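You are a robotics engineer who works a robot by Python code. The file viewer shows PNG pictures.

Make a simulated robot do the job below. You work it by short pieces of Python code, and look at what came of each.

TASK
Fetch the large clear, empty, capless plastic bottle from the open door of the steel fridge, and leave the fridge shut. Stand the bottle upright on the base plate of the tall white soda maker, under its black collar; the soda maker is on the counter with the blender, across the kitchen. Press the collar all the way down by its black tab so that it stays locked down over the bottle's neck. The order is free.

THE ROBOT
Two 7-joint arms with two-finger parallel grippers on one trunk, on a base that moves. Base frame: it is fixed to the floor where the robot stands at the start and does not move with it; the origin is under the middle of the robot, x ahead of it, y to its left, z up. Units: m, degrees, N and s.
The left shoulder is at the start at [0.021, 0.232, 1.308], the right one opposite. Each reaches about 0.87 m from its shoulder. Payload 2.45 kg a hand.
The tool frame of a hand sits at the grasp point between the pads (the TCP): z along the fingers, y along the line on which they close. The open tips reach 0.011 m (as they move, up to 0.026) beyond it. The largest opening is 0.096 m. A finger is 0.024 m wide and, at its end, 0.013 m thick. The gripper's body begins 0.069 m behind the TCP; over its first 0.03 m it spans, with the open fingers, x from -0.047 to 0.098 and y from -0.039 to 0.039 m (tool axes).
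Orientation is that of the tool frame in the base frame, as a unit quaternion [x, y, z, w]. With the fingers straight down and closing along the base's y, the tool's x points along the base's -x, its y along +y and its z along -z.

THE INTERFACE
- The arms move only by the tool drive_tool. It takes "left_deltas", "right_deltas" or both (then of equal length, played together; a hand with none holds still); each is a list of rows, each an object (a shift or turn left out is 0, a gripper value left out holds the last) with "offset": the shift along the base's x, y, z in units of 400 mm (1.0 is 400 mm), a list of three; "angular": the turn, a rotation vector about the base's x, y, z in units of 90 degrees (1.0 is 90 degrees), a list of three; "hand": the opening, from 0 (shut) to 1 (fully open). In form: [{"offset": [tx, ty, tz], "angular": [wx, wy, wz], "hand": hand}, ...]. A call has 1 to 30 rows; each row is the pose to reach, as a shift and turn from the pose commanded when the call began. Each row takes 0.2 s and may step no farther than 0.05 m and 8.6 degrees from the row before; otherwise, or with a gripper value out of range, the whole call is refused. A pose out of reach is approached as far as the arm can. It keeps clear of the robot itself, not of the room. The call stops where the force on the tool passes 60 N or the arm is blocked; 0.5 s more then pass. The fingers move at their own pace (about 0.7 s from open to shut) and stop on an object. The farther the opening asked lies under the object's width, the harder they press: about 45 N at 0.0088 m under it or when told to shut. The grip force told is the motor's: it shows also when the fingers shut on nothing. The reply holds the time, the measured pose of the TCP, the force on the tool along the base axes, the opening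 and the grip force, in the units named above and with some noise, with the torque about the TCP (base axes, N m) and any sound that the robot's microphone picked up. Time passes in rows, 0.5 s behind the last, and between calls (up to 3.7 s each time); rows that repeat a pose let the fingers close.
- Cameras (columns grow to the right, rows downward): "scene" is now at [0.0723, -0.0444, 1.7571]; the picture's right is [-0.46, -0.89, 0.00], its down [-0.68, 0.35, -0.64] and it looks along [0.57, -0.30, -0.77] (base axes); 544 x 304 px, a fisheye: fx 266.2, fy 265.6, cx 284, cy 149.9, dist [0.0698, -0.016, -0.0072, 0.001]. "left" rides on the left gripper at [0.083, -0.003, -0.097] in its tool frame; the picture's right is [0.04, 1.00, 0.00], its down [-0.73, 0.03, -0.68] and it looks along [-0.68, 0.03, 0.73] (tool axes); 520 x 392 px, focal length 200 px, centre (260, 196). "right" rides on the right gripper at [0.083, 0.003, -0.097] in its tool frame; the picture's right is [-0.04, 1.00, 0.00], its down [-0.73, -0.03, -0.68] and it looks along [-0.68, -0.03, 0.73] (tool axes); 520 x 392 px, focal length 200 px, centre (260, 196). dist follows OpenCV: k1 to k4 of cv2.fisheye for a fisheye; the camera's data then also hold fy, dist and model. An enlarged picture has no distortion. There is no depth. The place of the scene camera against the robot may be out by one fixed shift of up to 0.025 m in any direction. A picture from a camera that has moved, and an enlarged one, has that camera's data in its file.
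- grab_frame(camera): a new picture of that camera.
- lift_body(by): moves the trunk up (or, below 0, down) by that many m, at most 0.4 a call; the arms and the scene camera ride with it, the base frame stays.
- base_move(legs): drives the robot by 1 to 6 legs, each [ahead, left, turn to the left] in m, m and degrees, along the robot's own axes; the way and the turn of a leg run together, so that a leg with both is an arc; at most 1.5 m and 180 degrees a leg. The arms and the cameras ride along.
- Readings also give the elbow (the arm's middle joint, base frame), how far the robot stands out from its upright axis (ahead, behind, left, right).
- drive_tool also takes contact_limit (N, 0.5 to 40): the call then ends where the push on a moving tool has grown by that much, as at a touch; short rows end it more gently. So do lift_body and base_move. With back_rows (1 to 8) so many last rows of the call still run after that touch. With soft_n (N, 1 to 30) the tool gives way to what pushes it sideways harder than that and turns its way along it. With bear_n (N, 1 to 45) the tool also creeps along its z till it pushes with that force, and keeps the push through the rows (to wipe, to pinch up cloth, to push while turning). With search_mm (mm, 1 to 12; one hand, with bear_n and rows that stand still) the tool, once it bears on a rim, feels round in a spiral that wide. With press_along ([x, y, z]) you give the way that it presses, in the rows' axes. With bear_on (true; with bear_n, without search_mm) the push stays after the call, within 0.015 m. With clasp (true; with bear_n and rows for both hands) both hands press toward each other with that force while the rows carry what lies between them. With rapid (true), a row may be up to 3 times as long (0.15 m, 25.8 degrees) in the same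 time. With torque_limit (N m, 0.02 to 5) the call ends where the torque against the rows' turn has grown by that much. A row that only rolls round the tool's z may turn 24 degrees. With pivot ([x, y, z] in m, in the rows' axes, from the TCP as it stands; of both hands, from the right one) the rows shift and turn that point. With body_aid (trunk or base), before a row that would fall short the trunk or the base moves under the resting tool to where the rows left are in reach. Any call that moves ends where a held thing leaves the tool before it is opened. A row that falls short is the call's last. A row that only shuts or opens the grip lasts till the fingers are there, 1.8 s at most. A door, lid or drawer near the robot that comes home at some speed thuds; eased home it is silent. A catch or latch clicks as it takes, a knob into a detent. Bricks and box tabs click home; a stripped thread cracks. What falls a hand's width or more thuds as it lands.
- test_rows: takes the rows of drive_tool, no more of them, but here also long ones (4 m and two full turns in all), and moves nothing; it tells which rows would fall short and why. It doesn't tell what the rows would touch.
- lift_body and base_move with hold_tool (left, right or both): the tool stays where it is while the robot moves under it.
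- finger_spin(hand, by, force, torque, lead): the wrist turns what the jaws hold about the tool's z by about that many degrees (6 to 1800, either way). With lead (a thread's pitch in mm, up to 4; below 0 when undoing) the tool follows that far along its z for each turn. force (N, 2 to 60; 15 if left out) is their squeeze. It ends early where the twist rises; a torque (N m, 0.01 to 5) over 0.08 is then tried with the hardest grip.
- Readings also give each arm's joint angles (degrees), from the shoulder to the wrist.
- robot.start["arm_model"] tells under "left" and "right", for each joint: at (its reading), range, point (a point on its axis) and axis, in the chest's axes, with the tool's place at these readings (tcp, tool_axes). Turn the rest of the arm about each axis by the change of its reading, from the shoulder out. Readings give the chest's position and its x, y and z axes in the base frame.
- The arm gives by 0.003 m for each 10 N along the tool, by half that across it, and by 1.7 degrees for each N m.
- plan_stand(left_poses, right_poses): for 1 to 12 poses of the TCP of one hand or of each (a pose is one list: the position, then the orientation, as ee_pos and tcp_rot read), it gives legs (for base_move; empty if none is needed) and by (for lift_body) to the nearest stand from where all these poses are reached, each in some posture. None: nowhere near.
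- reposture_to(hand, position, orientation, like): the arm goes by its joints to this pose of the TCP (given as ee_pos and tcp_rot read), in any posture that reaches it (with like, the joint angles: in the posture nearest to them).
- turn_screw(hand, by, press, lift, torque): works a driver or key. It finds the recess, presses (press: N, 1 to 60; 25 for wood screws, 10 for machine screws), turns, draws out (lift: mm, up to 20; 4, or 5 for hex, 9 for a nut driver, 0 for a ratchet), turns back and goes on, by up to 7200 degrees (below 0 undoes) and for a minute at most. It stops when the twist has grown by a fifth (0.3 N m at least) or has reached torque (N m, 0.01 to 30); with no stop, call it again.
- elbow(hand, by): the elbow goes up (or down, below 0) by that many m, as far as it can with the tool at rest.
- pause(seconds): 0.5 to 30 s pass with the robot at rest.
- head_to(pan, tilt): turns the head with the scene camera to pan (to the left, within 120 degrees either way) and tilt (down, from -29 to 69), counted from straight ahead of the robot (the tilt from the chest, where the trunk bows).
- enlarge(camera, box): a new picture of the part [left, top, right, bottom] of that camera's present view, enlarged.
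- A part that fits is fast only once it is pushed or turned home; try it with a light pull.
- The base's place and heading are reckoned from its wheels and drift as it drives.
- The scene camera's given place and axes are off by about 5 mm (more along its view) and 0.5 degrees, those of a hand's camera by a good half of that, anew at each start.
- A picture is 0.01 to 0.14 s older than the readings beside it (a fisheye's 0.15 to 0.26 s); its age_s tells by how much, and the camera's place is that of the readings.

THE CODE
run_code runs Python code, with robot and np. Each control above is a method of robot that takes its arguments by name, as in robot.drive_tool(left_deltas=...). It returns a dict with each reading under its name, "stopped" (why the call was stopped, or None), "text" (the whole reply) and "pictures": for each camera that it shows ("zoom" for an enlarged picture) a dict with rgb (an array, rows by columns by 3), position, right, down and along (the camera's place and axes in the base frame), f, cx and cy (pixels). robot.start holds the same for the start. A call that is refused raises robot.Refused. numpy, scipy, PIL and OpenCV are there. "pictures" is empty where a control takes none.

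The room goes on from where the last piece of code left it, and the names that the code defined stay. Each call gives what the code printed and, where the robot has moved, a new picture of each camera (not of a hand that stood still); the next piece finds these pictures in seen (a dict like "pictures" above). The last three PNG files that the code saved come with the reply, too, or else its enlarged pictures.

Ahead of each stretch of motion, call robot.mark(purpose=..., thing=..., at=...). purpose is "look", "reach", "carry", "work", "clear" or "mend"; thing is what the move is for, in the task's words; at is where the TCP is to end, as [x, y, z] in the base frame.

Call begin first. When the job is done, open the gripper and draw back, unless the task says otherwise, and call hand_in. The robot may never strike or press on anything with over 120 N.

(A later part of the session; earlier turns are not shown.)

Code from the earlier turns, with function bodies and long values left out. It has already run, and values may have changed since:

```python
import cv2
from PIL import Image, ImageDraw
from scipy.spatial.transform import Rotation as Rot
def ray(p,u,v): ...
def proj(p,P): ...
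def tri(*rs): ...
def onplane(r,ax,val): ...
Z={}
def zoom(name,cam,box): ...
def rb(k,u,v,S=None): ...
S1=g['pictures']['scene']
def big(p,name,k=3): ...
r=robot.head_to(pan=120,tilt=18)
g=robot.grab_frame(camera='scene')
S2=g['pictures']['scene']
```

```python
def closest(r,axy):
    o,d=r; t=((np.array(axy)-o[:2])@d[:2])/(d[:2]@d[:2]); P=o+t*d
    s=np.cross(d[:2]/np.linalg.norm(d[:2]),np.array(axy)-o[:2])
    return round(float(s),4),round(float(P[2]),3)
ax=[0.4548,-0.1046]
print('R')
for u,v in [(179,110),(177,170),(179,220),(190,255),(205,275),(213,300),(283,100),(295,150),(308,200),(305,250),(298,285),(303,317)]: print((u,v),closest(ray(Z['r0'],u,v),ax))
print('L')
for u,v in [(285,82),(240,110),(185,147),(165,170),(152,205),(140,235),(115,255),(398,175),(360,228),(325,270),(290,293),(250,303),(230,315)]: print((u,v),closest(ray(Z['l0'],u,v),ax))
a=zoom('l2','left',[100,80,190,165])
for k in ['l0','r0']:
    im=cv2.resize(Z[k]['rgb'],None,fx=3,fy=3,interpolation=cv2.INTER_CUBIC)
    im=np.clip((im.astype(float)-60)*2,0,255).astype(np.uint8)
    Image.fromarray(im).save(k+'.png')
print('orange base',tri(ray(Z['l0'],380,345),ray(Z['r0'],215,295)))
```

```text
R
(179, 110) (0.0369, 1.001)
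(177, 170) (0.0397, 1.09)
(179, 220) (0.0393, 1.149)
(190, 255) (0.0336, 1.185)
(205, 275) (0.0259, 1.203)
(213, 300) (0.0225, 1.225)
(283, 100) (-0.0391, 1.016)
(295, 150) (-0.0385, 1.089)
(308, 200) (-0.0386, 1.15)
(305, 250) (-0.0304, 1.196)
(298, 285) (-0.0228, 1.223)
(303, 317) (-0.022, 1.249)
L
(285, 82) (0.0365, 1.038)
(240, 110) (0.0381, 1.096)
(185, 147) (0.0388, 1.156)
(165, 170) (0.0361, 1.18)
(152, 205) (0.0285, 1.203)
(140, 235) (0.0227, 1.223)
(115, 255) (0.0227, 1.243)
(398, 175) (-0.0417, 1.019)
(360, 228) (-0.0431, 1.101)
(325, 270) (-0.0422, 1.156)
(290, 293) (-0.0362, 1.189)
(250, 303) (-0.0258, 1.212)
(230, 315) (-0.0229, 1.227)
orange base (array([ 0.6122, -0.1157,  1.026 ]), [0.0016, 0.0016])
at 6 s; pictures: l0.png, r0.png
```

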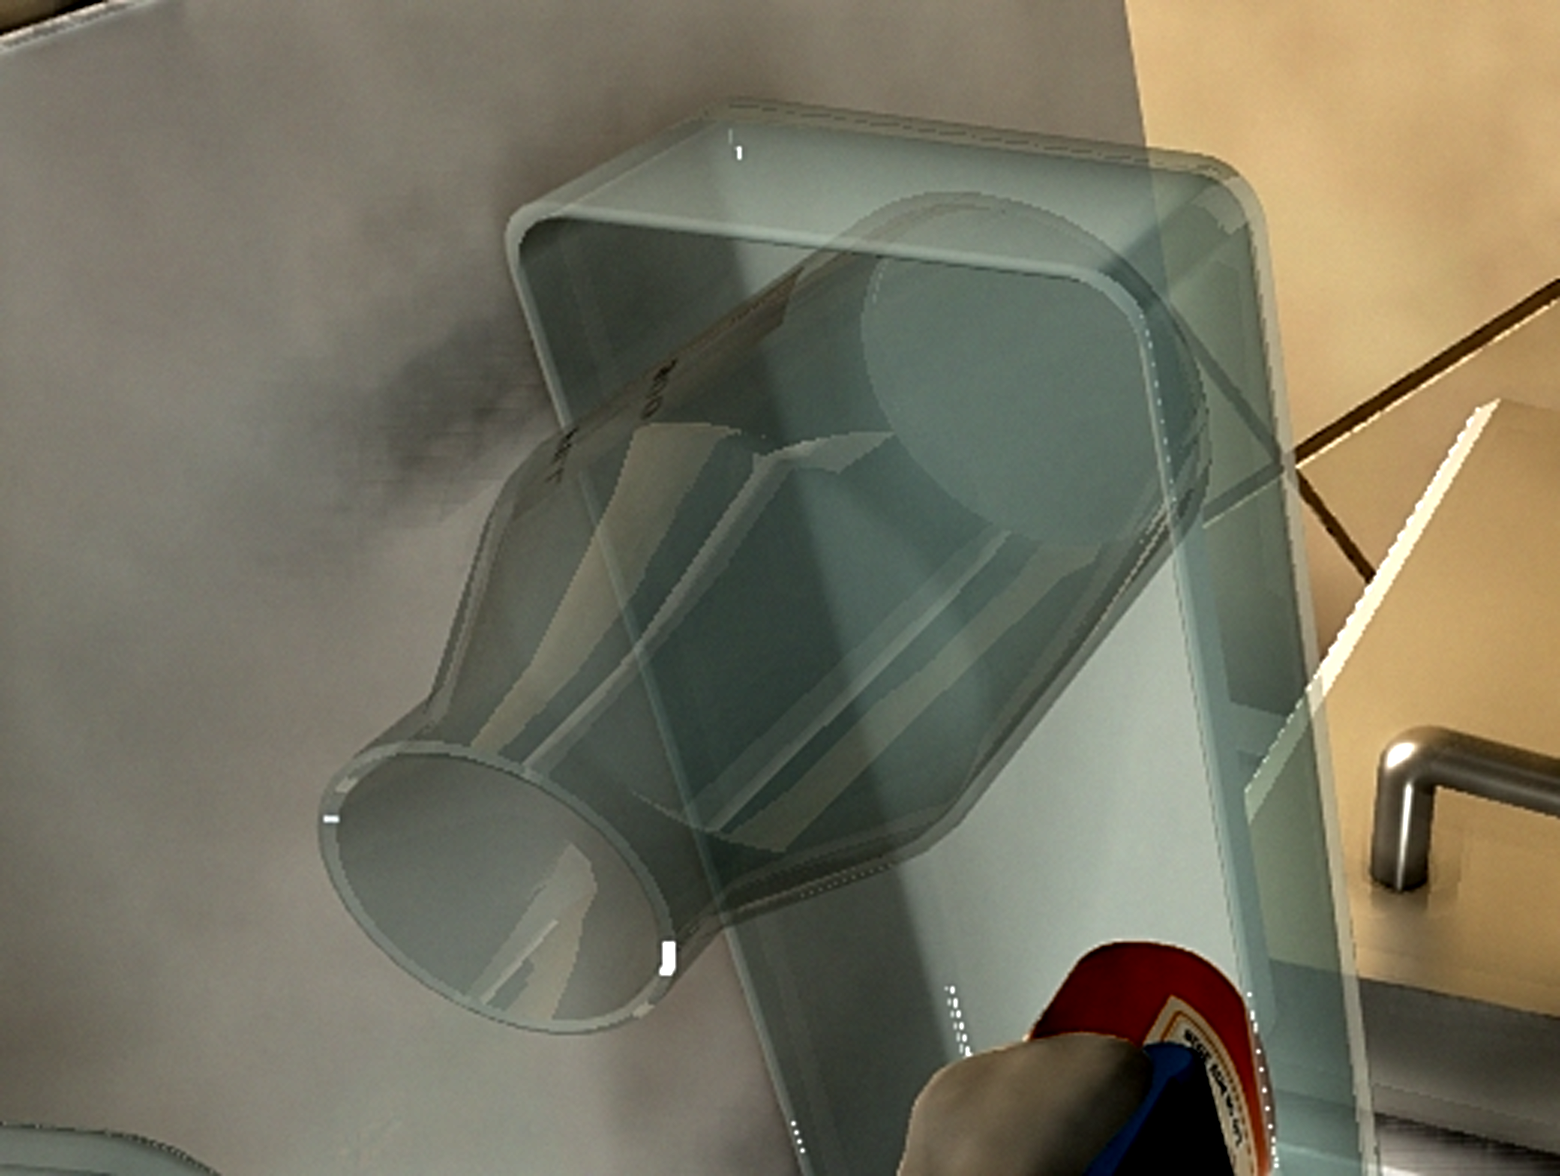

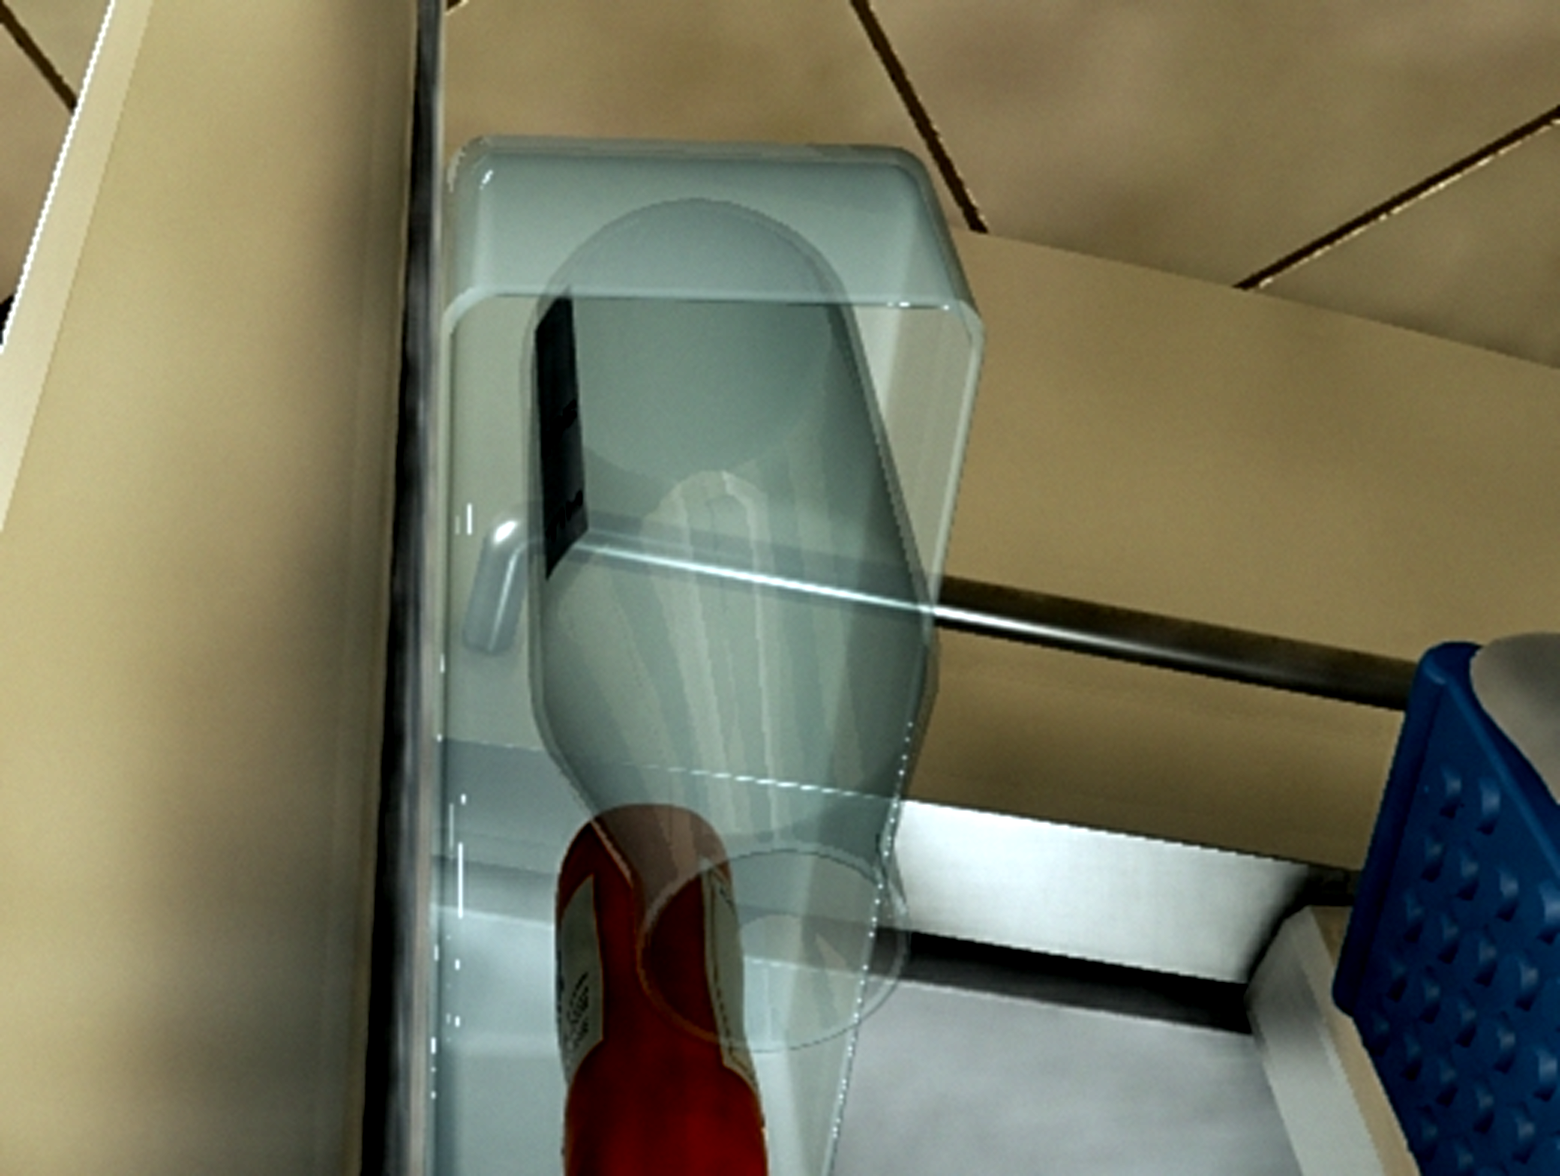

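```python
robot.mark(purpose='look',thing='island behind the robot',at=[0.3606,0.1315,1.4548])
r=robot.head_to(pan=120,tilt=52)
g=robot.grab_frame(camera='scene'); S3=g['pictures']['scene']
big(S3,'s3.png')
print('door outer bottom corner',onplane(rb('right',720,213),2,0.747), onplane(rb('right',768,213),2,0.747))
print('door inner bottom edge',[onplane(rb('left',u,v),2,0.747) for u,v in [(509,130),(527,248)]])
print('bin outer wall bottom',[onplane(rb('left',u,v),2,1.006) for u,v in [(553,262),(584,520)]])
print('left door',[onplane(rb('left',u,v),2,0.747) for u,v in [(808,518),(985,555)]])
```

```text
door outer bottom corner [ 0.3431 -0.2202  0.747 ] [ 0.3454 -0.1647  0.747 ]
door inner bottom edge [array([ 0.3601, -0.1602,  0.747 ]), array([ 0.4735, -0.1689,  0.747 ])]
bin outer wall bottom [array([ 0.4201, -0.0545,  1.006 ]), array([ 0.6834, -0.0771,  1.006 ])]
left door [array([0.8572, 0.1959, 0.747 ]), array([0.9241, 0.5091, 0.747 ])]
at 7 s; pictures: scene, s3.png
```

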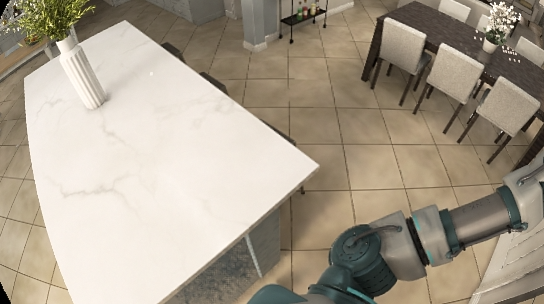

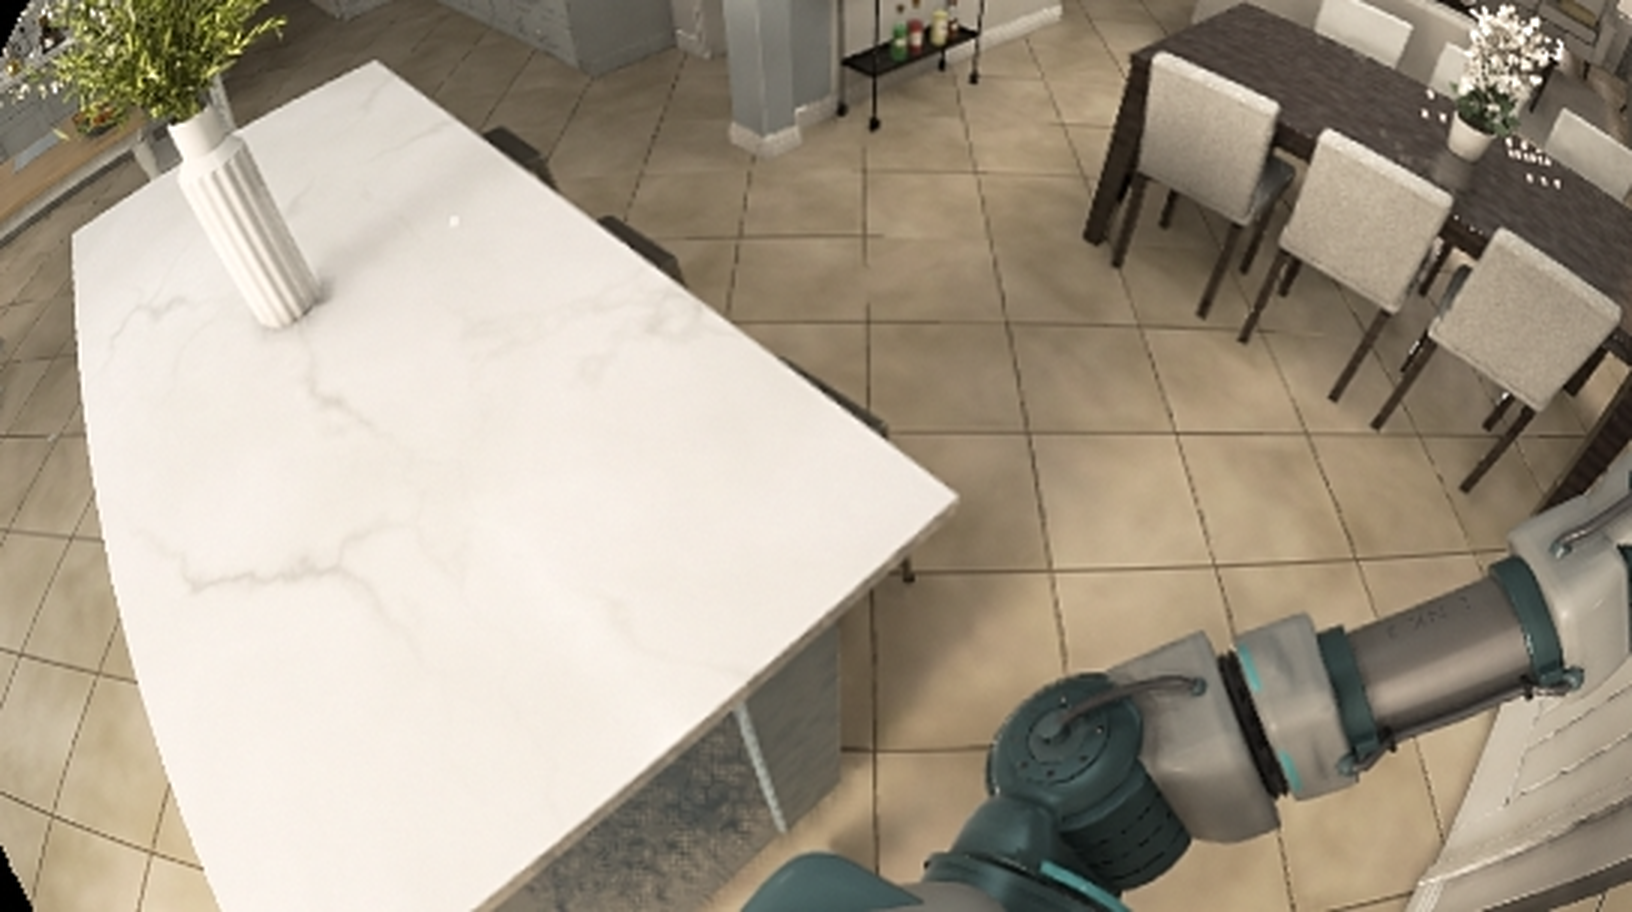

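```python
th=np.radians(-13.7); RM=np.array([[np.cos(th),np.sin(th)],[-np.sin(th),np.cos(th)]])
def room(P): return (RM@np.array(P)[:2]).round(3)
for u,v in [(958,495),(480,908),(378,60),(72,235),(215,905)]:
    P=onplane(ray(S3,u/3,v/3),2,0.92); print(P,room(P))
from scipy.spatial.transform import Slerp
from scipy.interpolate import CubicSpline, PchipInterpolator
def toolR(head,pitch=0,roll=0):
    # fingers along heading (deg), pitched down by pitch; camera side (tool x) up
    h,p=np.radians([head,pitch]); z=np.array([np.cos(h)*np.cos(p),np.sin(h)*np.cos(p),-np.sin(p)])
    x=np.array([np.cos(h)*np.sin(p),np.sin(h)*np.sin(p),np.cos(p)]); y=np.cross(z,x)
    return Rot.from_matrix(np.c_[x,y,z])*Rot.from_euler('z',roll,degrees=True)
ST=dict(r)
def pose(h): return np.array(ST[h+'_ee_pos']),Rot.from_quat(ST[h+'_tcp_rot'])
def mkrows(p0,R0,poses,hands=None):
    rows=[]
    for i,(p,R) in enumerate(poses):
        d={'offset':((np.array(p)-p0)/0.4).tolist(),'angular':((R*R0.inv()).as_rotvec()/(np.pi/2)).tolist()}
        if hands is not None and hands[i] is not None: d['hand']=float(hands[i])
        rows.append(d)
    return rows
G=np.array([0.4548,-0.1046,1.138])
for hd in [-94,-80,-70,-60]:
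    Rg=toolR(hd); zz=Rg.as_matrix()[:,2]
    p0,R0=pose('left')
    rows=mkrows(p0,R0,[(G-0.11*zz,Rg),(G,Rg),(G+[0,0,.1],Rg)])
    print(hd,np.degrees((Rg*R0.inv()).magnitude()),robot.test_rows(left_deltas=rows)['text'])
```

```text
[-0.2337  0.651   0.92  ] [-0.381  0.577]
[-0.4197 -0.0604  0.92  ] [-0.393 -0.158]
[-2.3441  1.2247  0.92  ] [-2.567  0.635]
[-2.6316  0.2308  0.92  ] [-2.611 -0.399]
[-0.6879 -0.2883  0.92  ] [-0.6   -0.443]
-94 117.64888685673156 every row is in reach
-80 125.87350692864098 every row is in reach
-70 132.09424528451572 every row is in reach
-60 138.54708493786245 every row is in reach
at 7 s; pictures: scene
```

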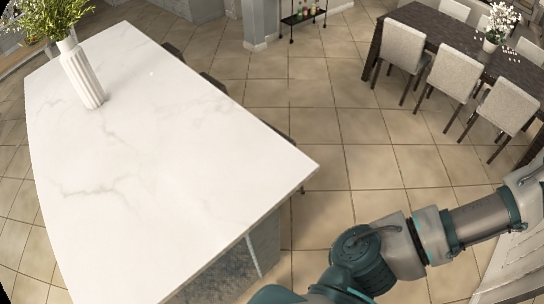

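```python
def ease(n):
    t=np.arange(1,n+1)/n; a=0.2
    s=np.where(t<a,t*t/(2*a),np.where(t>1-a,(1-a)-(1-t)**2/(2*a),t-a/2))/(1-a)
    return s
def path(p0,R0,pts,Rs,n,ts=None,rts=None):
    P=np.array([p0]+list(pts),float)
    if ts is None:
        d=np.r_[0,np.cumsum(np.linalg.norm(np.diff(P,axis=0),axis=1)+1e-6)]; ts=d/d[-1]
    f=PchipInterpolator(ts,P) if len(P)>2 else (lambda s:P[0]+np.outer(s,P[1]-P[0]))
    if rts is None: rts=ts if len(Rs)==len(pts) else np.linspace(0,1,len(Rs)+1)
    sl=Slerp(rts,Rot.concatenate([R0]+list(Rs))); s=np.clip(ease(n),0,1)
    return list(zip(f(s),[sl(x) for x in s]))
def steps(p0,R0,ps):
    a=[(p0,R0)]+ps
    return round(max(np.linalg.norm(a[i+1][0]-a[i][0]) for i in range(len(ps))),4),round(max(np.degrees((a[i+1][1]*a[i][1].inv()).magnitude()) for i in range(len(ps))),2)
Rg=toolR(-94); zg=Rg.as_matrix()[:,2]; G=np.array([0.4548,-0.1046,1.129])
pl,Rl=pose('left'); pr,Rr=pose('right')
N=24
PL=path(pl,Rl,[[0.43,0.085,1.26],G-0.125*zg],[Rg],N)
HINGE=np.array([0.779,-0.2335])
def doorpose(a,gap=0.0,z=1.27):
    # a: degrees closed from the start (0..98.5)
    Rz=Rot.from_euler('z',-a,degrees=True).as_matrix()[:2,:2]
    face=HINGE+Rz@(np.array([0.488,-0.2313])-HINGE); n=Rz@np.array([0.078,0.997])
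    hd=82-a*(82-14)/98.5; R=toolR(hd); zz=R.as_matrix()[:,2]
    return np.r_[face-gap*n,z]-0.026*zz,R
pd,Rd=doorpose(0,0.06)
PR=path(pr,Rr,[[0.275,-0.28,1.40],[0.33,-0.375,1.33],[0.43,-0.385,1.285],pd],[Rd],N)
print(steps(pl,Rl,PL),steps(pr,Rr,PR),pd)
print(robot.test_rows(left_deltas=mkrows(pl,Rl,PL),right_deltas=mkrows(pr,Rr,PR))['text'])
arc=[doorpose(a) for a in [0,20,40,60,80,90,98.5,102]]
print([a[0].round(3) for a in arc])
print(robot.test_rows(right_deltas=mkrows(pr,Rr,PR[2::3]+arc))['text'])
o,d=rb('right',655,283); print('handle',[onplane((o,d),2,z) for z in (0.8,0.85,0.9)], [onplane(rb('right',695,287),2,z) for z in (0.8,0.85,0.9)])
```

```text
(np.float64(0.0191), np.float64(6.13)) (np.float64(0.028), np.float64(6.49)) [ 0.4797015  -0.31686697  1.27      ]
every row is in reach
[array([ 0.484, -0.257,  1.27 ]), array([ 0.497, -0.156,  1.27 ]), array([ 0.542, -0.066,  1.27 ]), array([0.616, 0.003, 1.27 ]), array([0.707, 0.042, 1.27 ]), array([0.757, 0.049, 1.27 ]), array([0.799, 0.048, 1.27 ]), array([0.816, 0.045, 1.27 ])]
every row is in reach
handle [array([ 0.3999, -0.2981,  0.8   ]), array([ 0.3863, -0.2878,  0.85  ]), array([ 0.3727, -0.2775,  0.9   ])] [array([ 0.4061, -0.2524,  0.8   ]), array([ 0.3921, -0.2451,  0.85  ]), array([ 0.3781, -0.2379,  0.9   ])]
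at 7 s; pictures: scene
```

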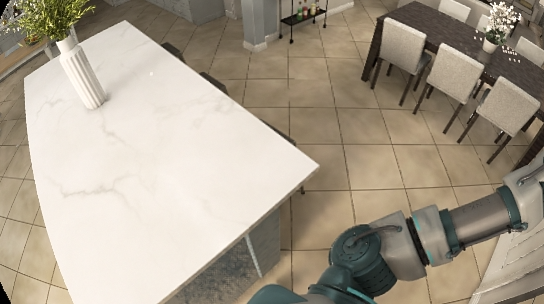

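```python
def handpts(w=0.075):
    a=np.array(np.meshgrid([-.018,.018],np.linspace(-w,w,5),np.linspace(-.069,.026,5))).reshape(3,-1).T
    b=np.array(np.meshgrid(np.linspace(-.047,.11,5),[-.045,0,.045],np.linspace(-.125,-.069,3))).reshape(3,-1).T
    c=np.array(np.meshgrid([-.05,.05],[-.05,0,.05],np.linspace(-.26,-.125,4))).reshape(3,-1).T
    return np.r_[a,b,c]
def dbox(P,lo,hi): return np.linalg.norm(np.maximum(0,np.maximum(np.array(lo)-P,P-np.array(hi))),axis=1).min()
H=handpts()
cr=[min(dbox(R.apply(H)+p,[.343,-.24,.74],[.8,-.157,1.8]),dbox(R.apply(H)+p,[.365,-.305,.8],[.41,-.22,1.7])) for p,R in PR]
cl=[min(dbox(R.apply(H)+p,[.40,-.16,1.36],[.72,-.05,1.6]),dbox(R.apply(H)+p,[.40,-.16,1.0],[.72,-.05,1.24])) for p,R in PL]
print(np.round(cr,3),np.round(cl,3))
def show(r,keys=('stopped','clock','left_ee_pos','left_tcp_rot','left_wrist_force','left_gripper_width','left_grasp_force','left_joint angles','left_elbow','right_ee_pos','right_tcp_rot','right_wrist_force','right_gripper_width','right_joint angles','right_elbow','robot x, y, heading','stands out','chest position')):
    global ST
    ST.update(r); print(r['text'])
if min(cr)>0.015 and min(cl)>0.015:
    robot.mark(purpose='look',thing='bottle',at=pl.tolist())
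    robot.head_to(pan=-8,tilt=46)
    robot.mark(purpose='reach',thing='bottle',at=PL[-1][0].tolist())
    r=robot.drive_tool(left_deltas=mkrows(pl,Rl,PL),right_deltas=mkrows(pr,Rr,PR,[0]*N)); show(r)
    CL=PL[-1]; CR=PR[-1]
```

```text
[0.014 0.009 0.002 0.    0.    0.    0.    0.    0.01  0.007 0.006 0.
 0.004 0.01  0.018 0.038 0.048 0.052 0.047 0.027 0.006 0.    0.    0.   ] [0.108 0.107 0.105 0.103 0.1   0.093 0.087 0.083 0.08  0.08  0.082 0.088
 0.082 0.075 0.066 0.06  0.057 0.053 0.05  0.046 0.043 0.041 0.039 0.039]
at 7 s; pictures: none, as the robot has not moved
```

```python
PR=path(pr,Rr,[[0.25,-0.22,1.43],[0.245,-0.31,1.39],[0.31,-0.39,1.33],[0.43,-0.39,1.285],pd],[Rd],N)
cr=[min(dbox(R.apply(handpts(.075 if i<4 else .042))+p,[.343,-.23,.74],[.8,-.157,1.8]),dbox(R.apply(handpts(.075 if i<4 else .042))+p,[.365,-.305,.8],[.405,-.22,1.7])) for i,(p,R) in enumerate(PR)]
print(np.round(cr,3),steps(pr,Rr,PR))
t=robot.test_rows(left_deltas=mkrows(pl,Rl,PL),right_deltas=mkrows(pr,Rr,PR))['text']; print(t)
if min(cr)>0.013 and 'every row' in t:
    robot.mark(purpose='look',thing='bottle',at=pl.tolist())
    robot.head_to(pan=-8,tilt=46)
    robot.mark(purpose='reach',thing='bottle',at=PL[-1][0].tolist())
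    r=robot.drive_tool(left_deltas=mkrows(pl,Rl,PL),right_deltas=mkrows(pr,Rr,PR,[0]*N)); show(r)
    CL=PL[-1]; CR=PR[-1]
```

```text
[0.015 0.014 0.013 0.005 0.    0.009 0.009 0.025 0.044 0.059 0.069 0.06
 0.055 0.046 0.041 0.044 0.052 0.058 0.054 0.034 0.025 0.031 0.033 0.034] (np.float64(0.0309), np.float64(6.49))
every row is in reach
at 7 s; pictures: scene
```

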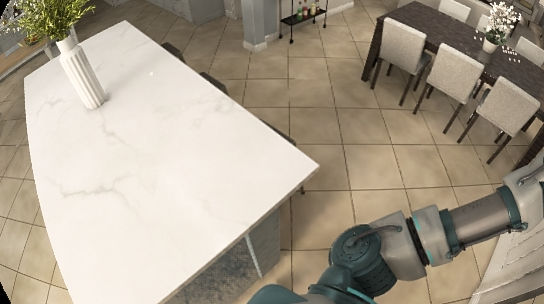

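```python
N=26
PL=path(pl,Rl,[[0.43,0.085,1.26],G-0.125*zg],[Rg],N)
PR=path(pr,Rr,[[0.25,-0.22,1.43],[0.245,-0.31,1.39],[0.31,-0.39,1.33],[0.43,-0.39,1.285],pd],[Rr,Rd],N,rts=[0,0.14,1])
cr=[min(dbox(R.apply(handpts(.075 if i<4 else .042))+p,[.343,-.23,.74],[.8,-.157,1.8]),dbox(R.apply(handpts(.075 if i<4 else .042))+p,[.365,-.305,.8],[.405,-.22,1.7])) for i,(p,R) in enumerate(PR)]
print(np.round(cr,3),steps(pr,Rr,PR))
t=robot.test_rows(left_deltas=mkrows(pl,Rl,PL),right_deltas=mkrows(pr,Rr,PR))['text']; print(t)
if min(cr)>0.013 and 'every row' in t:
    robot.mark(purpose='look',thing='bottle',at=pl.tolist())
    robot.head_to(pan=-8,tilt=46)
    robot.mark(purpose='reach',thing='bottle',at=PL[-1][0].tolist())
    r=robot.drive_tool(left_deltas=mkrows(pl,Rl,PL),right_deltas=mkrows(pr,Rr,PR,[0]*N)); show(r)
    CL=PL[-1]; CR=PR[-1]
```

```text
[0.016 0.019 0.025 0.032 0.039 0.033 0.017 0.024 0.022 0.036 0.052 0.069
 0.062 0.055 0.05  0.038 0.04  0.045 0.055 0.058 0.047 0.03  0.025 0.031
 0.033 0.034] (np.float64(0.0286), np.float64(6.97))
every row is in reach
clock: 15.7
left_ee_pos: [0.4614, 0.0215, 1.1304]
left_tcp_rot: [-0.483, 0.517, -0.483, -0.516]
left_wrist_force: [0.2, -0.1, 0.1]
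left_torque: [0.0, 0.03, 0.05]
left_gripper_width: 0.096
left_grasp_force: 0.0
left_joint angles: [45.3, 40.3, -56.0, 97.0, 143.4, -49.0, 96.1]
left_elbow: [0.2287, 0.4347, 1.1223]
right_ee_pos: [0.4802, -0.3168, 1.2717]
right_tcp_rot: [0.534, 0.464, 0.532, -0.465]
right_wrist_force: [-0.6, 0.0, 0.0]
right_torque: [0.01, 0.02, 0.01]
right_gripper_width: 0.0
right_grasp_force: 36.0
right_joint angles: [100.9, 75.5, -108.9, 88.6, 5.9, 70.0, -99.0]
right_elbow: [0.1359, -0.5577, 1.3185]
left joints allow a turn about the tool's z of: [290.0, -90.0]
right joints allow a turn about the tool's z of: [280.0, -80.0]
trunk travel left (down, up): [-0.475, 0.092]
robot x, y, heading: [-0.0007, 0.0037, 0.0]
stands out: [0.533, 0.28, 0.515, 0.622]
chest position: [0.0056, -0.0023, 1.3069]
chest axes: [[1.0, 0.0, -0.0072], [0.0, 1.0, 0.0015], [0.0072, -0.0015, 1.0]]
head pan, tilt: [-7.9, 46.0]
at 16 s; pictures: scene, right, left
```

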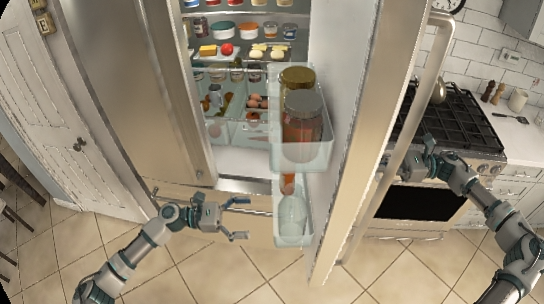

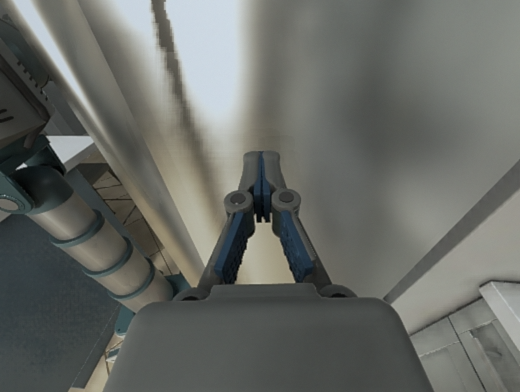

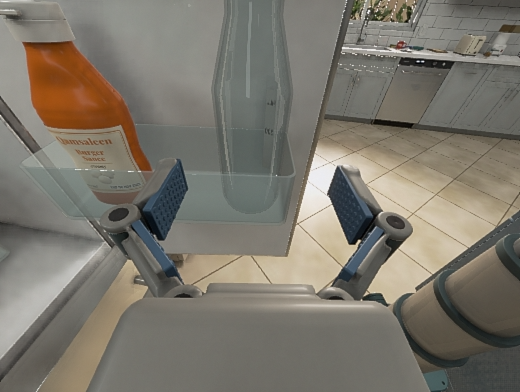

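```python
A=zoom('l3','left',[130,0,390,230])
def draw_bottle(p,c,zb,k=2,col=(255,0,0)):
    im=Image.fromarray(p['rgb']).resize((p['rgb'].shape[1]*k,p['rgb'].shape[0]*k),Image.LANCZOS); d=ImageDraw.Draw(im)
    for z,rr in [(0,.036),(0.012,.04),(.08,.04),(.155,.04),(.205,.023),(.228,.023)]:
        for a in np.linspace(0,2*np.pi,40):
            q=(proj(p,[c[0]+rr*np.cos(a),c[1]+rr*np.sin(a),zb+z])+.5)*k; d.ellipse([q[0]-1,q[1]-1,q[0]+1,q[1]+1],fill=col)
    return im
draw_bottle(A,ax,1.012).save('ov.png')
Image.fromarray(A['rgb']).resize((1040,784),Image.LANCZOS).save('raw.png')
SF=seen['scene']
```

```text
at 16 s; pictures: ov.png, raw.png
```

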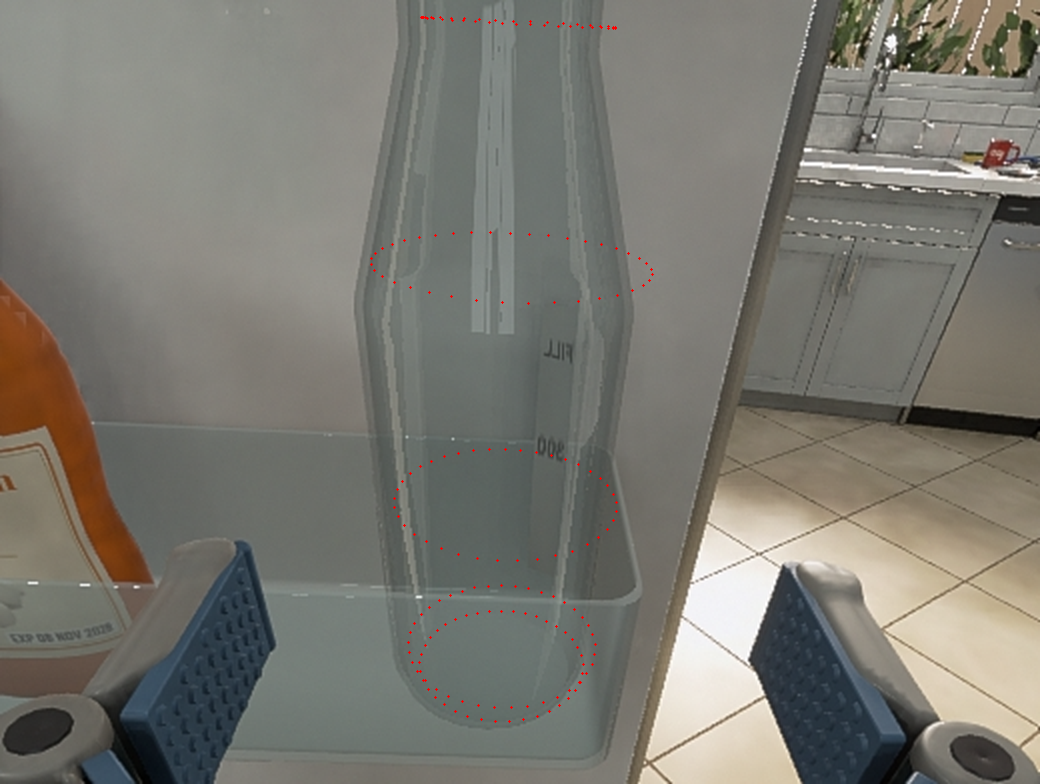

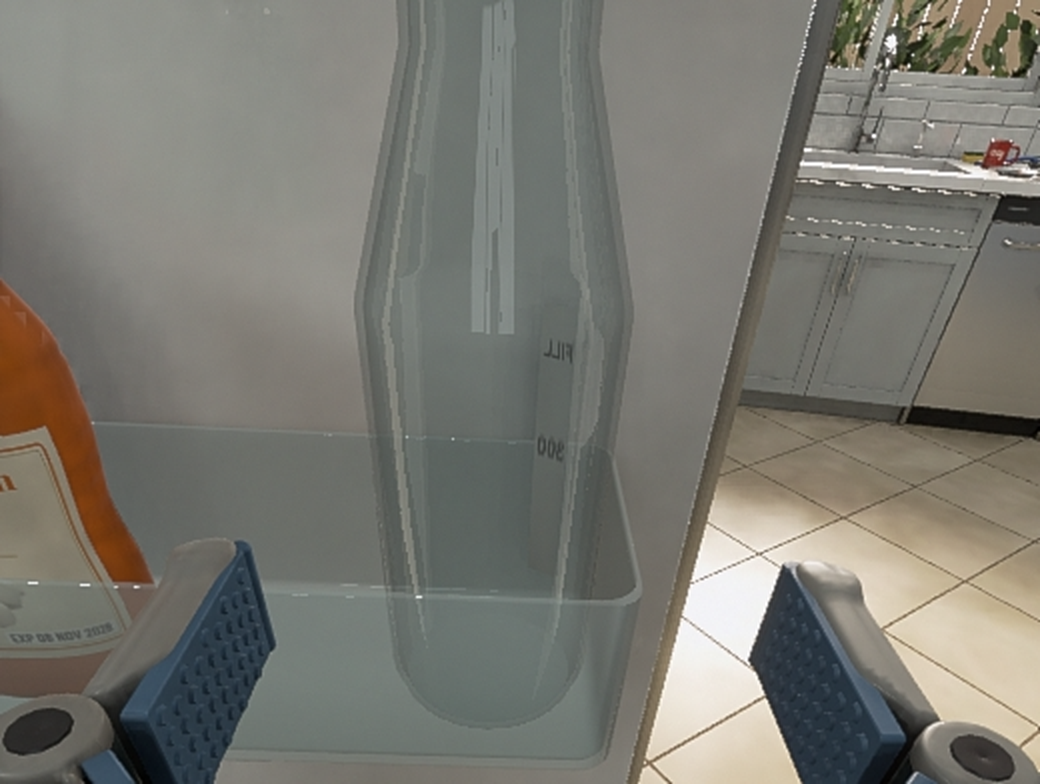

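```python
pl,Rl=pose('left')
for y in (-.048,.048,0): print(y,(proj(A,pl+Rl.apply([.011,y,.011]))+.5)*2,(proj(A,pl+Rl.apply([-.011,y,.011]))+.5)*2)
def r2(p,u,v,k=2): return ray(p,(u+.5)/k-.5,(v+.5)/k-.5)
for u,v in [(355,305),(633,318),(398,48),(601,58),(393,650),(584,660),(373,470),(610,480)]: print((u,v),closest(r2(A,u,v),ax))
print('rim',onplane(r2(A,400,596),1,-0.052),'bin bottom',onplane(r2(A,400,758),1,-0.054))
```

```text
-0.048 [256.77097518 557.50382007] [280.34741299 646.29642678]
0.048 [764.38842499 574.25873621] [735.1196988  659.69147989]
0 [513.20425072 565.96790662] [509.83985234 653.05599307]
(355, 305) (-0.0455, 1.157)
(633, 318) (0.0365, 1.155)
(398, 48) (-0.0287, 1.211)
(601, 58) (0.0202, 1.212)
(393, 650) (-0.0463, 1.025)
(584, 660) (0.036, 1.019)
(373, 470) (-0.0459, 1.106)
(610, 480) (0.0364, 1.103)
rim [ 0.4899 -0.052   1.0876] bin bottom [ 0.4964 -0.054   1.0082]
at 16 s; pictures: none, as the robot has not moved
```

```python
G=np.array([0.4594,-0.1055,1.128])
robot.mark(purpose='reach',thing='bottle',at=G.tolist())
p0,R0=CL
P=path(p0,R0,[G-0.07*zg,G],[Rg],9)
P+= [P[-1]]*2
r=robot.drive_tool(left_deltas=mkrows(p0,R0,P,[1]*10+[0.077/0.096])); show(r); CL=P[-1]
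```

```text
clock: 18.3
left_ee_pos: [0.458, -0.1066, 1.1276]
left_tcp_rot: [-0.484, 0.518, -0.481, -0.516]
left_wrist_force: [0.6, -0.4, -0.8]
left_mean force: [-0.06, -0.39, 0.13]
left_torque: [0.0, -0.01, 0.0]
left_gripper_width: 0.0805
left_grasp_force: 13.8
left_joint angles: [49.6, 25.2, -63.2, 93.2, 134.3, -37.8, 102.0]
left_elbow: [0.2735, 0.3552, 1.111]
right_ee_pos: [0.48, -0.3165, 1.2718]
right_tcp_rot: [0.534, 0.464, 0.532, -0.465]
right_wrist_force: [1.0, -0.8, 0.2]
right_mean force: [-0.11, 0.11, -0.16]
right_torque: [-0.01, 0.02, 0.02]
right_gripper_width: 0.0
right_grasp_force: 36.1
right_joint angles: [101.0, 75.6, -108.8, 88.9, 5.8, 69.8, -98.9]
right_elbow: [0.134, -0.5551, 1.3223]
left joints allow a turn about the tool's z of: [290.0, -90.0]
trunk travel left (down, up): [-0.475, 0.092]
robot x, y, heading: [-0.0007, 0.0037, 0.0]
stands out: [0.524, 0.28, 0.429, 0.623]
chest position: [0.006, -0.0028, 1.3073]
chest axes: [[1.0, 0.0, -0.0075], [0.0, 1.0, 0.0023], [0.0075, -0.0023, 1.0]]
head pan, tilt: [-7.9, 46.0]
at 18 s; pictures: scene, right, left
```

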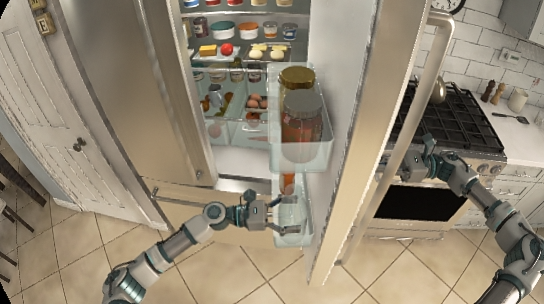

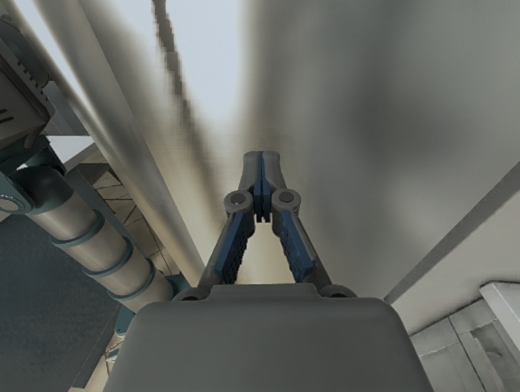

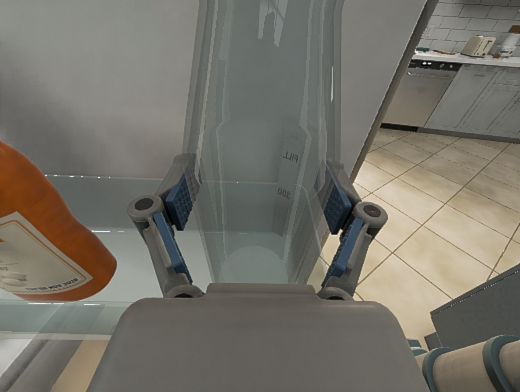

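```python
REF=seen['left']; GRASP=pose('left')
p0,R0=CL
Rc=toolR(-45); C=np.array([0.38,0.21,1.17])
robot.mark(purpose='carry',thing='bottle',at=C.tolist())
up=G+[0,0,0.099]
P=path(p0,R0,[G+[0,0,0.08],up-0.004*zg,up-0.04*zg+[0,0,0.002],up-0.13*zg,C],[Rg,Rc],26,rts=[0,0.5,1])
print(steps(p0,R0,P)); print(np.round([p for p,_ in P],3))
t=robot.test_rows(left_deltas=mkrows(p0,R0,P))['text']; print(t)
```

```text
(np.float64(0.0246), np.float64(4.71))
[[ 0.459 -0.105  1.13 ]
 [ 0.459 -0.105  1.136]
 [ 0.459 -0.106  1.146]
 [ 0.459 -0.106  1.161]
 [ 0.459 -0.106  1.179]
 [ 0.459 -0.106  1.2  ]
 [ 0.46  -0.103  1.223]
 [ 0.46  -0.091  1.228]
 [ 0.462 -0.066  1.229]
 [ 0.464 -0.045  1.229]
 [ 0.466 -0.023  1.228]
 [ 0.468 -0.002  1.228]
 [ 0.468  0.019  1.227]
 [ 0.468  0.038  1.226]
 [ 0.466  0.058  1.224]
 [ 0.461  0.077  1.221]
 [ 0.455  0.096  1.216]
 [ 0.447  0.115  1.211]
 [ 0.438  0.133  1.205]
 [ 0.427  0.151  1.198]
 [ 0.415  0.169  1.191]
 [ 0.403  0.184  1.184]
 [ 0.393  0.196  1.178]
 [ 0.386  0.204  1.174]
 [ 0.382  0.208  1.171]
 [ 0.38   0.21   1.17 ]]
every row is in reach
at 18 s; pictures: scene
```

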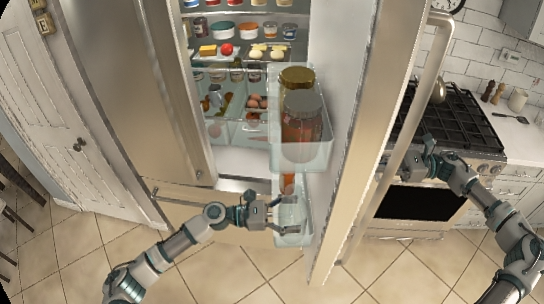

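```python
r=robot.drive_tool(left_deltas=mkrows(p0,R0,P,[0.0738/0.096]*len(P))); show(r); CL=P[-1]
```

```text
clock: 23.9
left_ee_pos: [0.3776, 0.2106, 1.1707]
left_tcp_rot: [0.654, -0.272, 0.652, 0.27]
left_wrist_force: [0.1, -0.8, -1.5]
left_torque: [-0.01, -0.01, -0.03]
left_gripper_width: 0.0805
left_grasp_force: 25.8
left_joint angles: [-32.6, 67.3, 10.6, 141.0, 139.5, -3.0, 99.8]
left_elbow: [-0.0236, 0.552, 1.1866]
right_ee_pos: [0.4787, -0.3161, 1.2707]
right_tcp_rot: [0.533, 0.465, 0.532, -0.466]
right_wrist_force: [0.0, -0.2, -0.3]
right_torque: [-0.04, 0.0, 0.02]
right_gripper_width: 0.0
right_grasp_force: 36.2
right_joint angles: [100.5, 75.3, -109.0, 88.2, 6.1, 70.2, -99.4]
right_elbow: [0.1358, -0.5555, 1.3217]
left joints allow a turn about the tool's z of: [310.0, -90.0]
trunk travel left (down, up): [-0.475, 0.092]
robot x, y, heading: [-0.0007, 0.0037, 0.0]
stands out: [0.505, 0.28, 0.632, 0.62]
chest position: [0.0045, -0.0004, 1.3107]
chest axes: [[1.0, 0.0001, -0.0061], [-0.0001, 1.0, 0.0005], [0.0061, -0.0005, 1.0]]
head pan, tilt: [-7.9, 46.0]
at 24 s; pictures: scene, right, left
```

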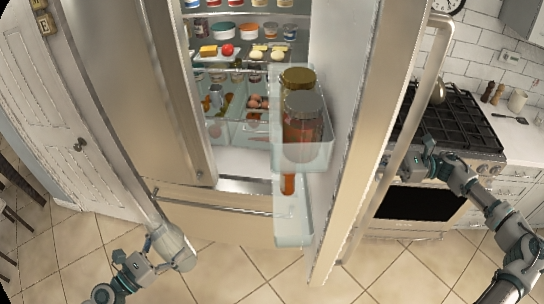

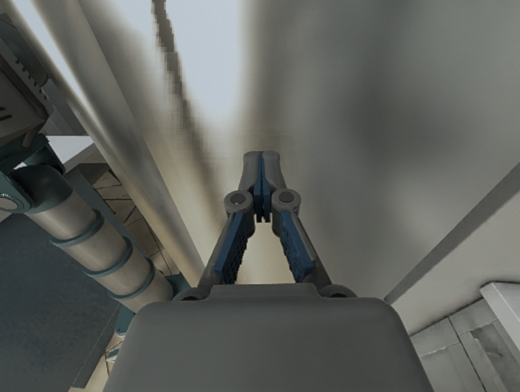

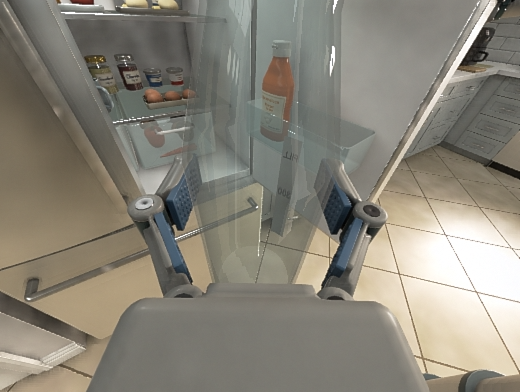

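```python
p0,R0=CR
N=30; s=ease(N)
tot=0.06+np.radians(88)*0.29
P=[]
for x in s*tot:
    P.append(doorpose(0,0.06-x) if x<0.06 else doorpose(np.degrees((x-0.06)/0.29)))
print(steps(p0,R0,P))
t=robot.test_rows(right_deltas=mkrows(p0,R0,P))['text']; print(t)
if 'every row' in t:
    robot.mark(purpose='work',thing='fridge door',at=P[-1][0].tolist())
    r=robot.drive_tool(right_deltas=mkrows(p0,R0,P)); show(r); CR=P[-1]
```

```text
(np.float64(0.0213), np.float64(2.87))
every row is in reach
clock: 31.0
left_ee_pos: [0.377, 0.2114, 1.1713]
left_tcp_rot: [0.654, -0.273, 0.651, 0.271]
left_wrist_force: [0.7, -1.0, -0.8]
left_torque: [-0.01, 0.01, -0.02]
left_gripper_width: 0.0805
left_grasp_force: 25.8
left_joint angles: [-33.0, 68.2, 11.2, 141.7, 139.8, -2.2, 100.2]
left_elbow: [-0.0204, 0.5503, 1.1871]
right_ee_pos: [0.7464, 0.0488, 1.2715]
right_tcp_rot: [0.696, 0.131, 0.694, -0.131]
right_wrist_force: [0.5, -0.5, -0.4]
right_torque: [0.01, 0.06, 0.05]
right_gripper_width: 0.0
right_grasp_force: 36.3
right_joint angles: [70.9, 10.3, -63.6, 72.9, -4.4, -36.2, -115.6]
right_elbow: [0.3499, -0.2682, 1.2086]
right joints allow a turn about the tool's z of: [140.0, -140.0]
trunk travel left (down, up): [-0.475, 0.092]
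robot x, y, heading: [-0.0007, 0.0037, 0.0]
stands out: [0.774, 0.28, 0.637, 0.344]
chest position: [0.0052, 0.0028, 1.3054]
chest axes: [[1.0, 0.0, -0.0073], [0.0, 1.0, -0.0022], [0.0073, 0.0022, 1.0]]
head pan, tilt: [-7.9, 46.0]
at 31 s; pictures: scene, right, left
```

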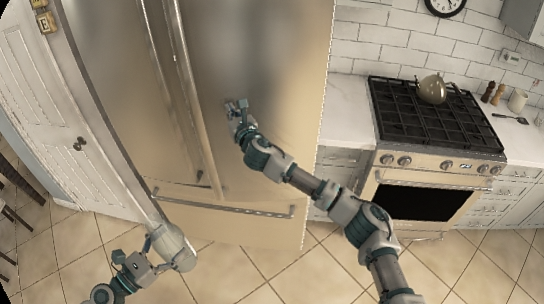

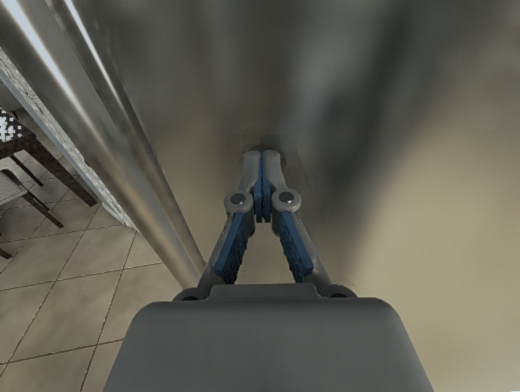

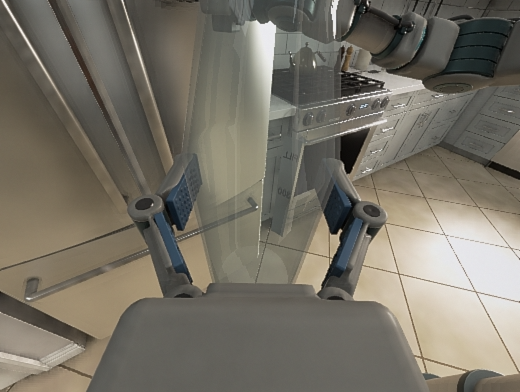

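```python
p0,R0=CR
P=[doorpose(a) for a in np.linspace(89,104,16)]
print(robot.test_rows(right_deltas=mkrows(p0,R0,P))['text'])
robot.mark(purpose='work',thing='fridge door',at=doorpose(98.5)[0].tolist())
r=robot.drive_tool(right_deltas=mkrows(p0,R0,P),contact_limit=12); show(r)
zoom('d','scene',[140,110,320,250])
```

```text
every row is in reach
clock: 34.4
left_ee_pos: [0.3772, 0.212, 1.1717]
left_tcp_rot: [0.654, -0.273, 0.652, 0.27]
left_wrist_force: [0.4, -0.4, -0.7]
left_torque: [0.02, -0.02, -0.01]
left_gripper_width: 0.0805
left_grasp_force: 25.7
left_joint angles: [-32.7, 68.3, 10.9, 141.6, 139.8, -2.0, 100.3]
left_elbow: [-0.02, 0.5522, 1.1891]
right_ee_pos: [0.8022, 0.0496, 1.2677]
right_tcp_rot: [0.705, 0.08, 0.701, -0.078]
right_wrist_force: [-3.3, 1.5, -0.5]
right_torque: [-0.02, 0.0, -0.02]
right_gripper_width: 0.0
right_grasp_force: 36.0
right_joint angles: [74.6, -0.8, -61.3, 50.4, -13.5, -32.9, -110.4]
right_elbow: [0.3546, -0.1999, 1.228]
right joints allow a turn about the tool's z of: [340.0, -130.0]
trunk travel left (down, up): [-0.474, 0.093]
robot x, y, heading: [-0.0006, 0.0037, 0.0]
stands out: [0.829, 0.281, 0.637, 0.295]
chest position: [0.0033, 0.0036, 1.3057]
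chest axes: [[1.0, 0.0001, -0.006], [-0.0001, 1.0, -0.0026], [0.006, 0.0026, 1.0]]
head pan, tilt: [-7.9, 46.0]
heard: click
stopped in row 14 (right hand): the force on the tool changed by as much as was asked; the commanded pose now lies on the row's line, as far along as the tool got
at 34 s; pictures: scene, right, left, 049_zoom.png
```

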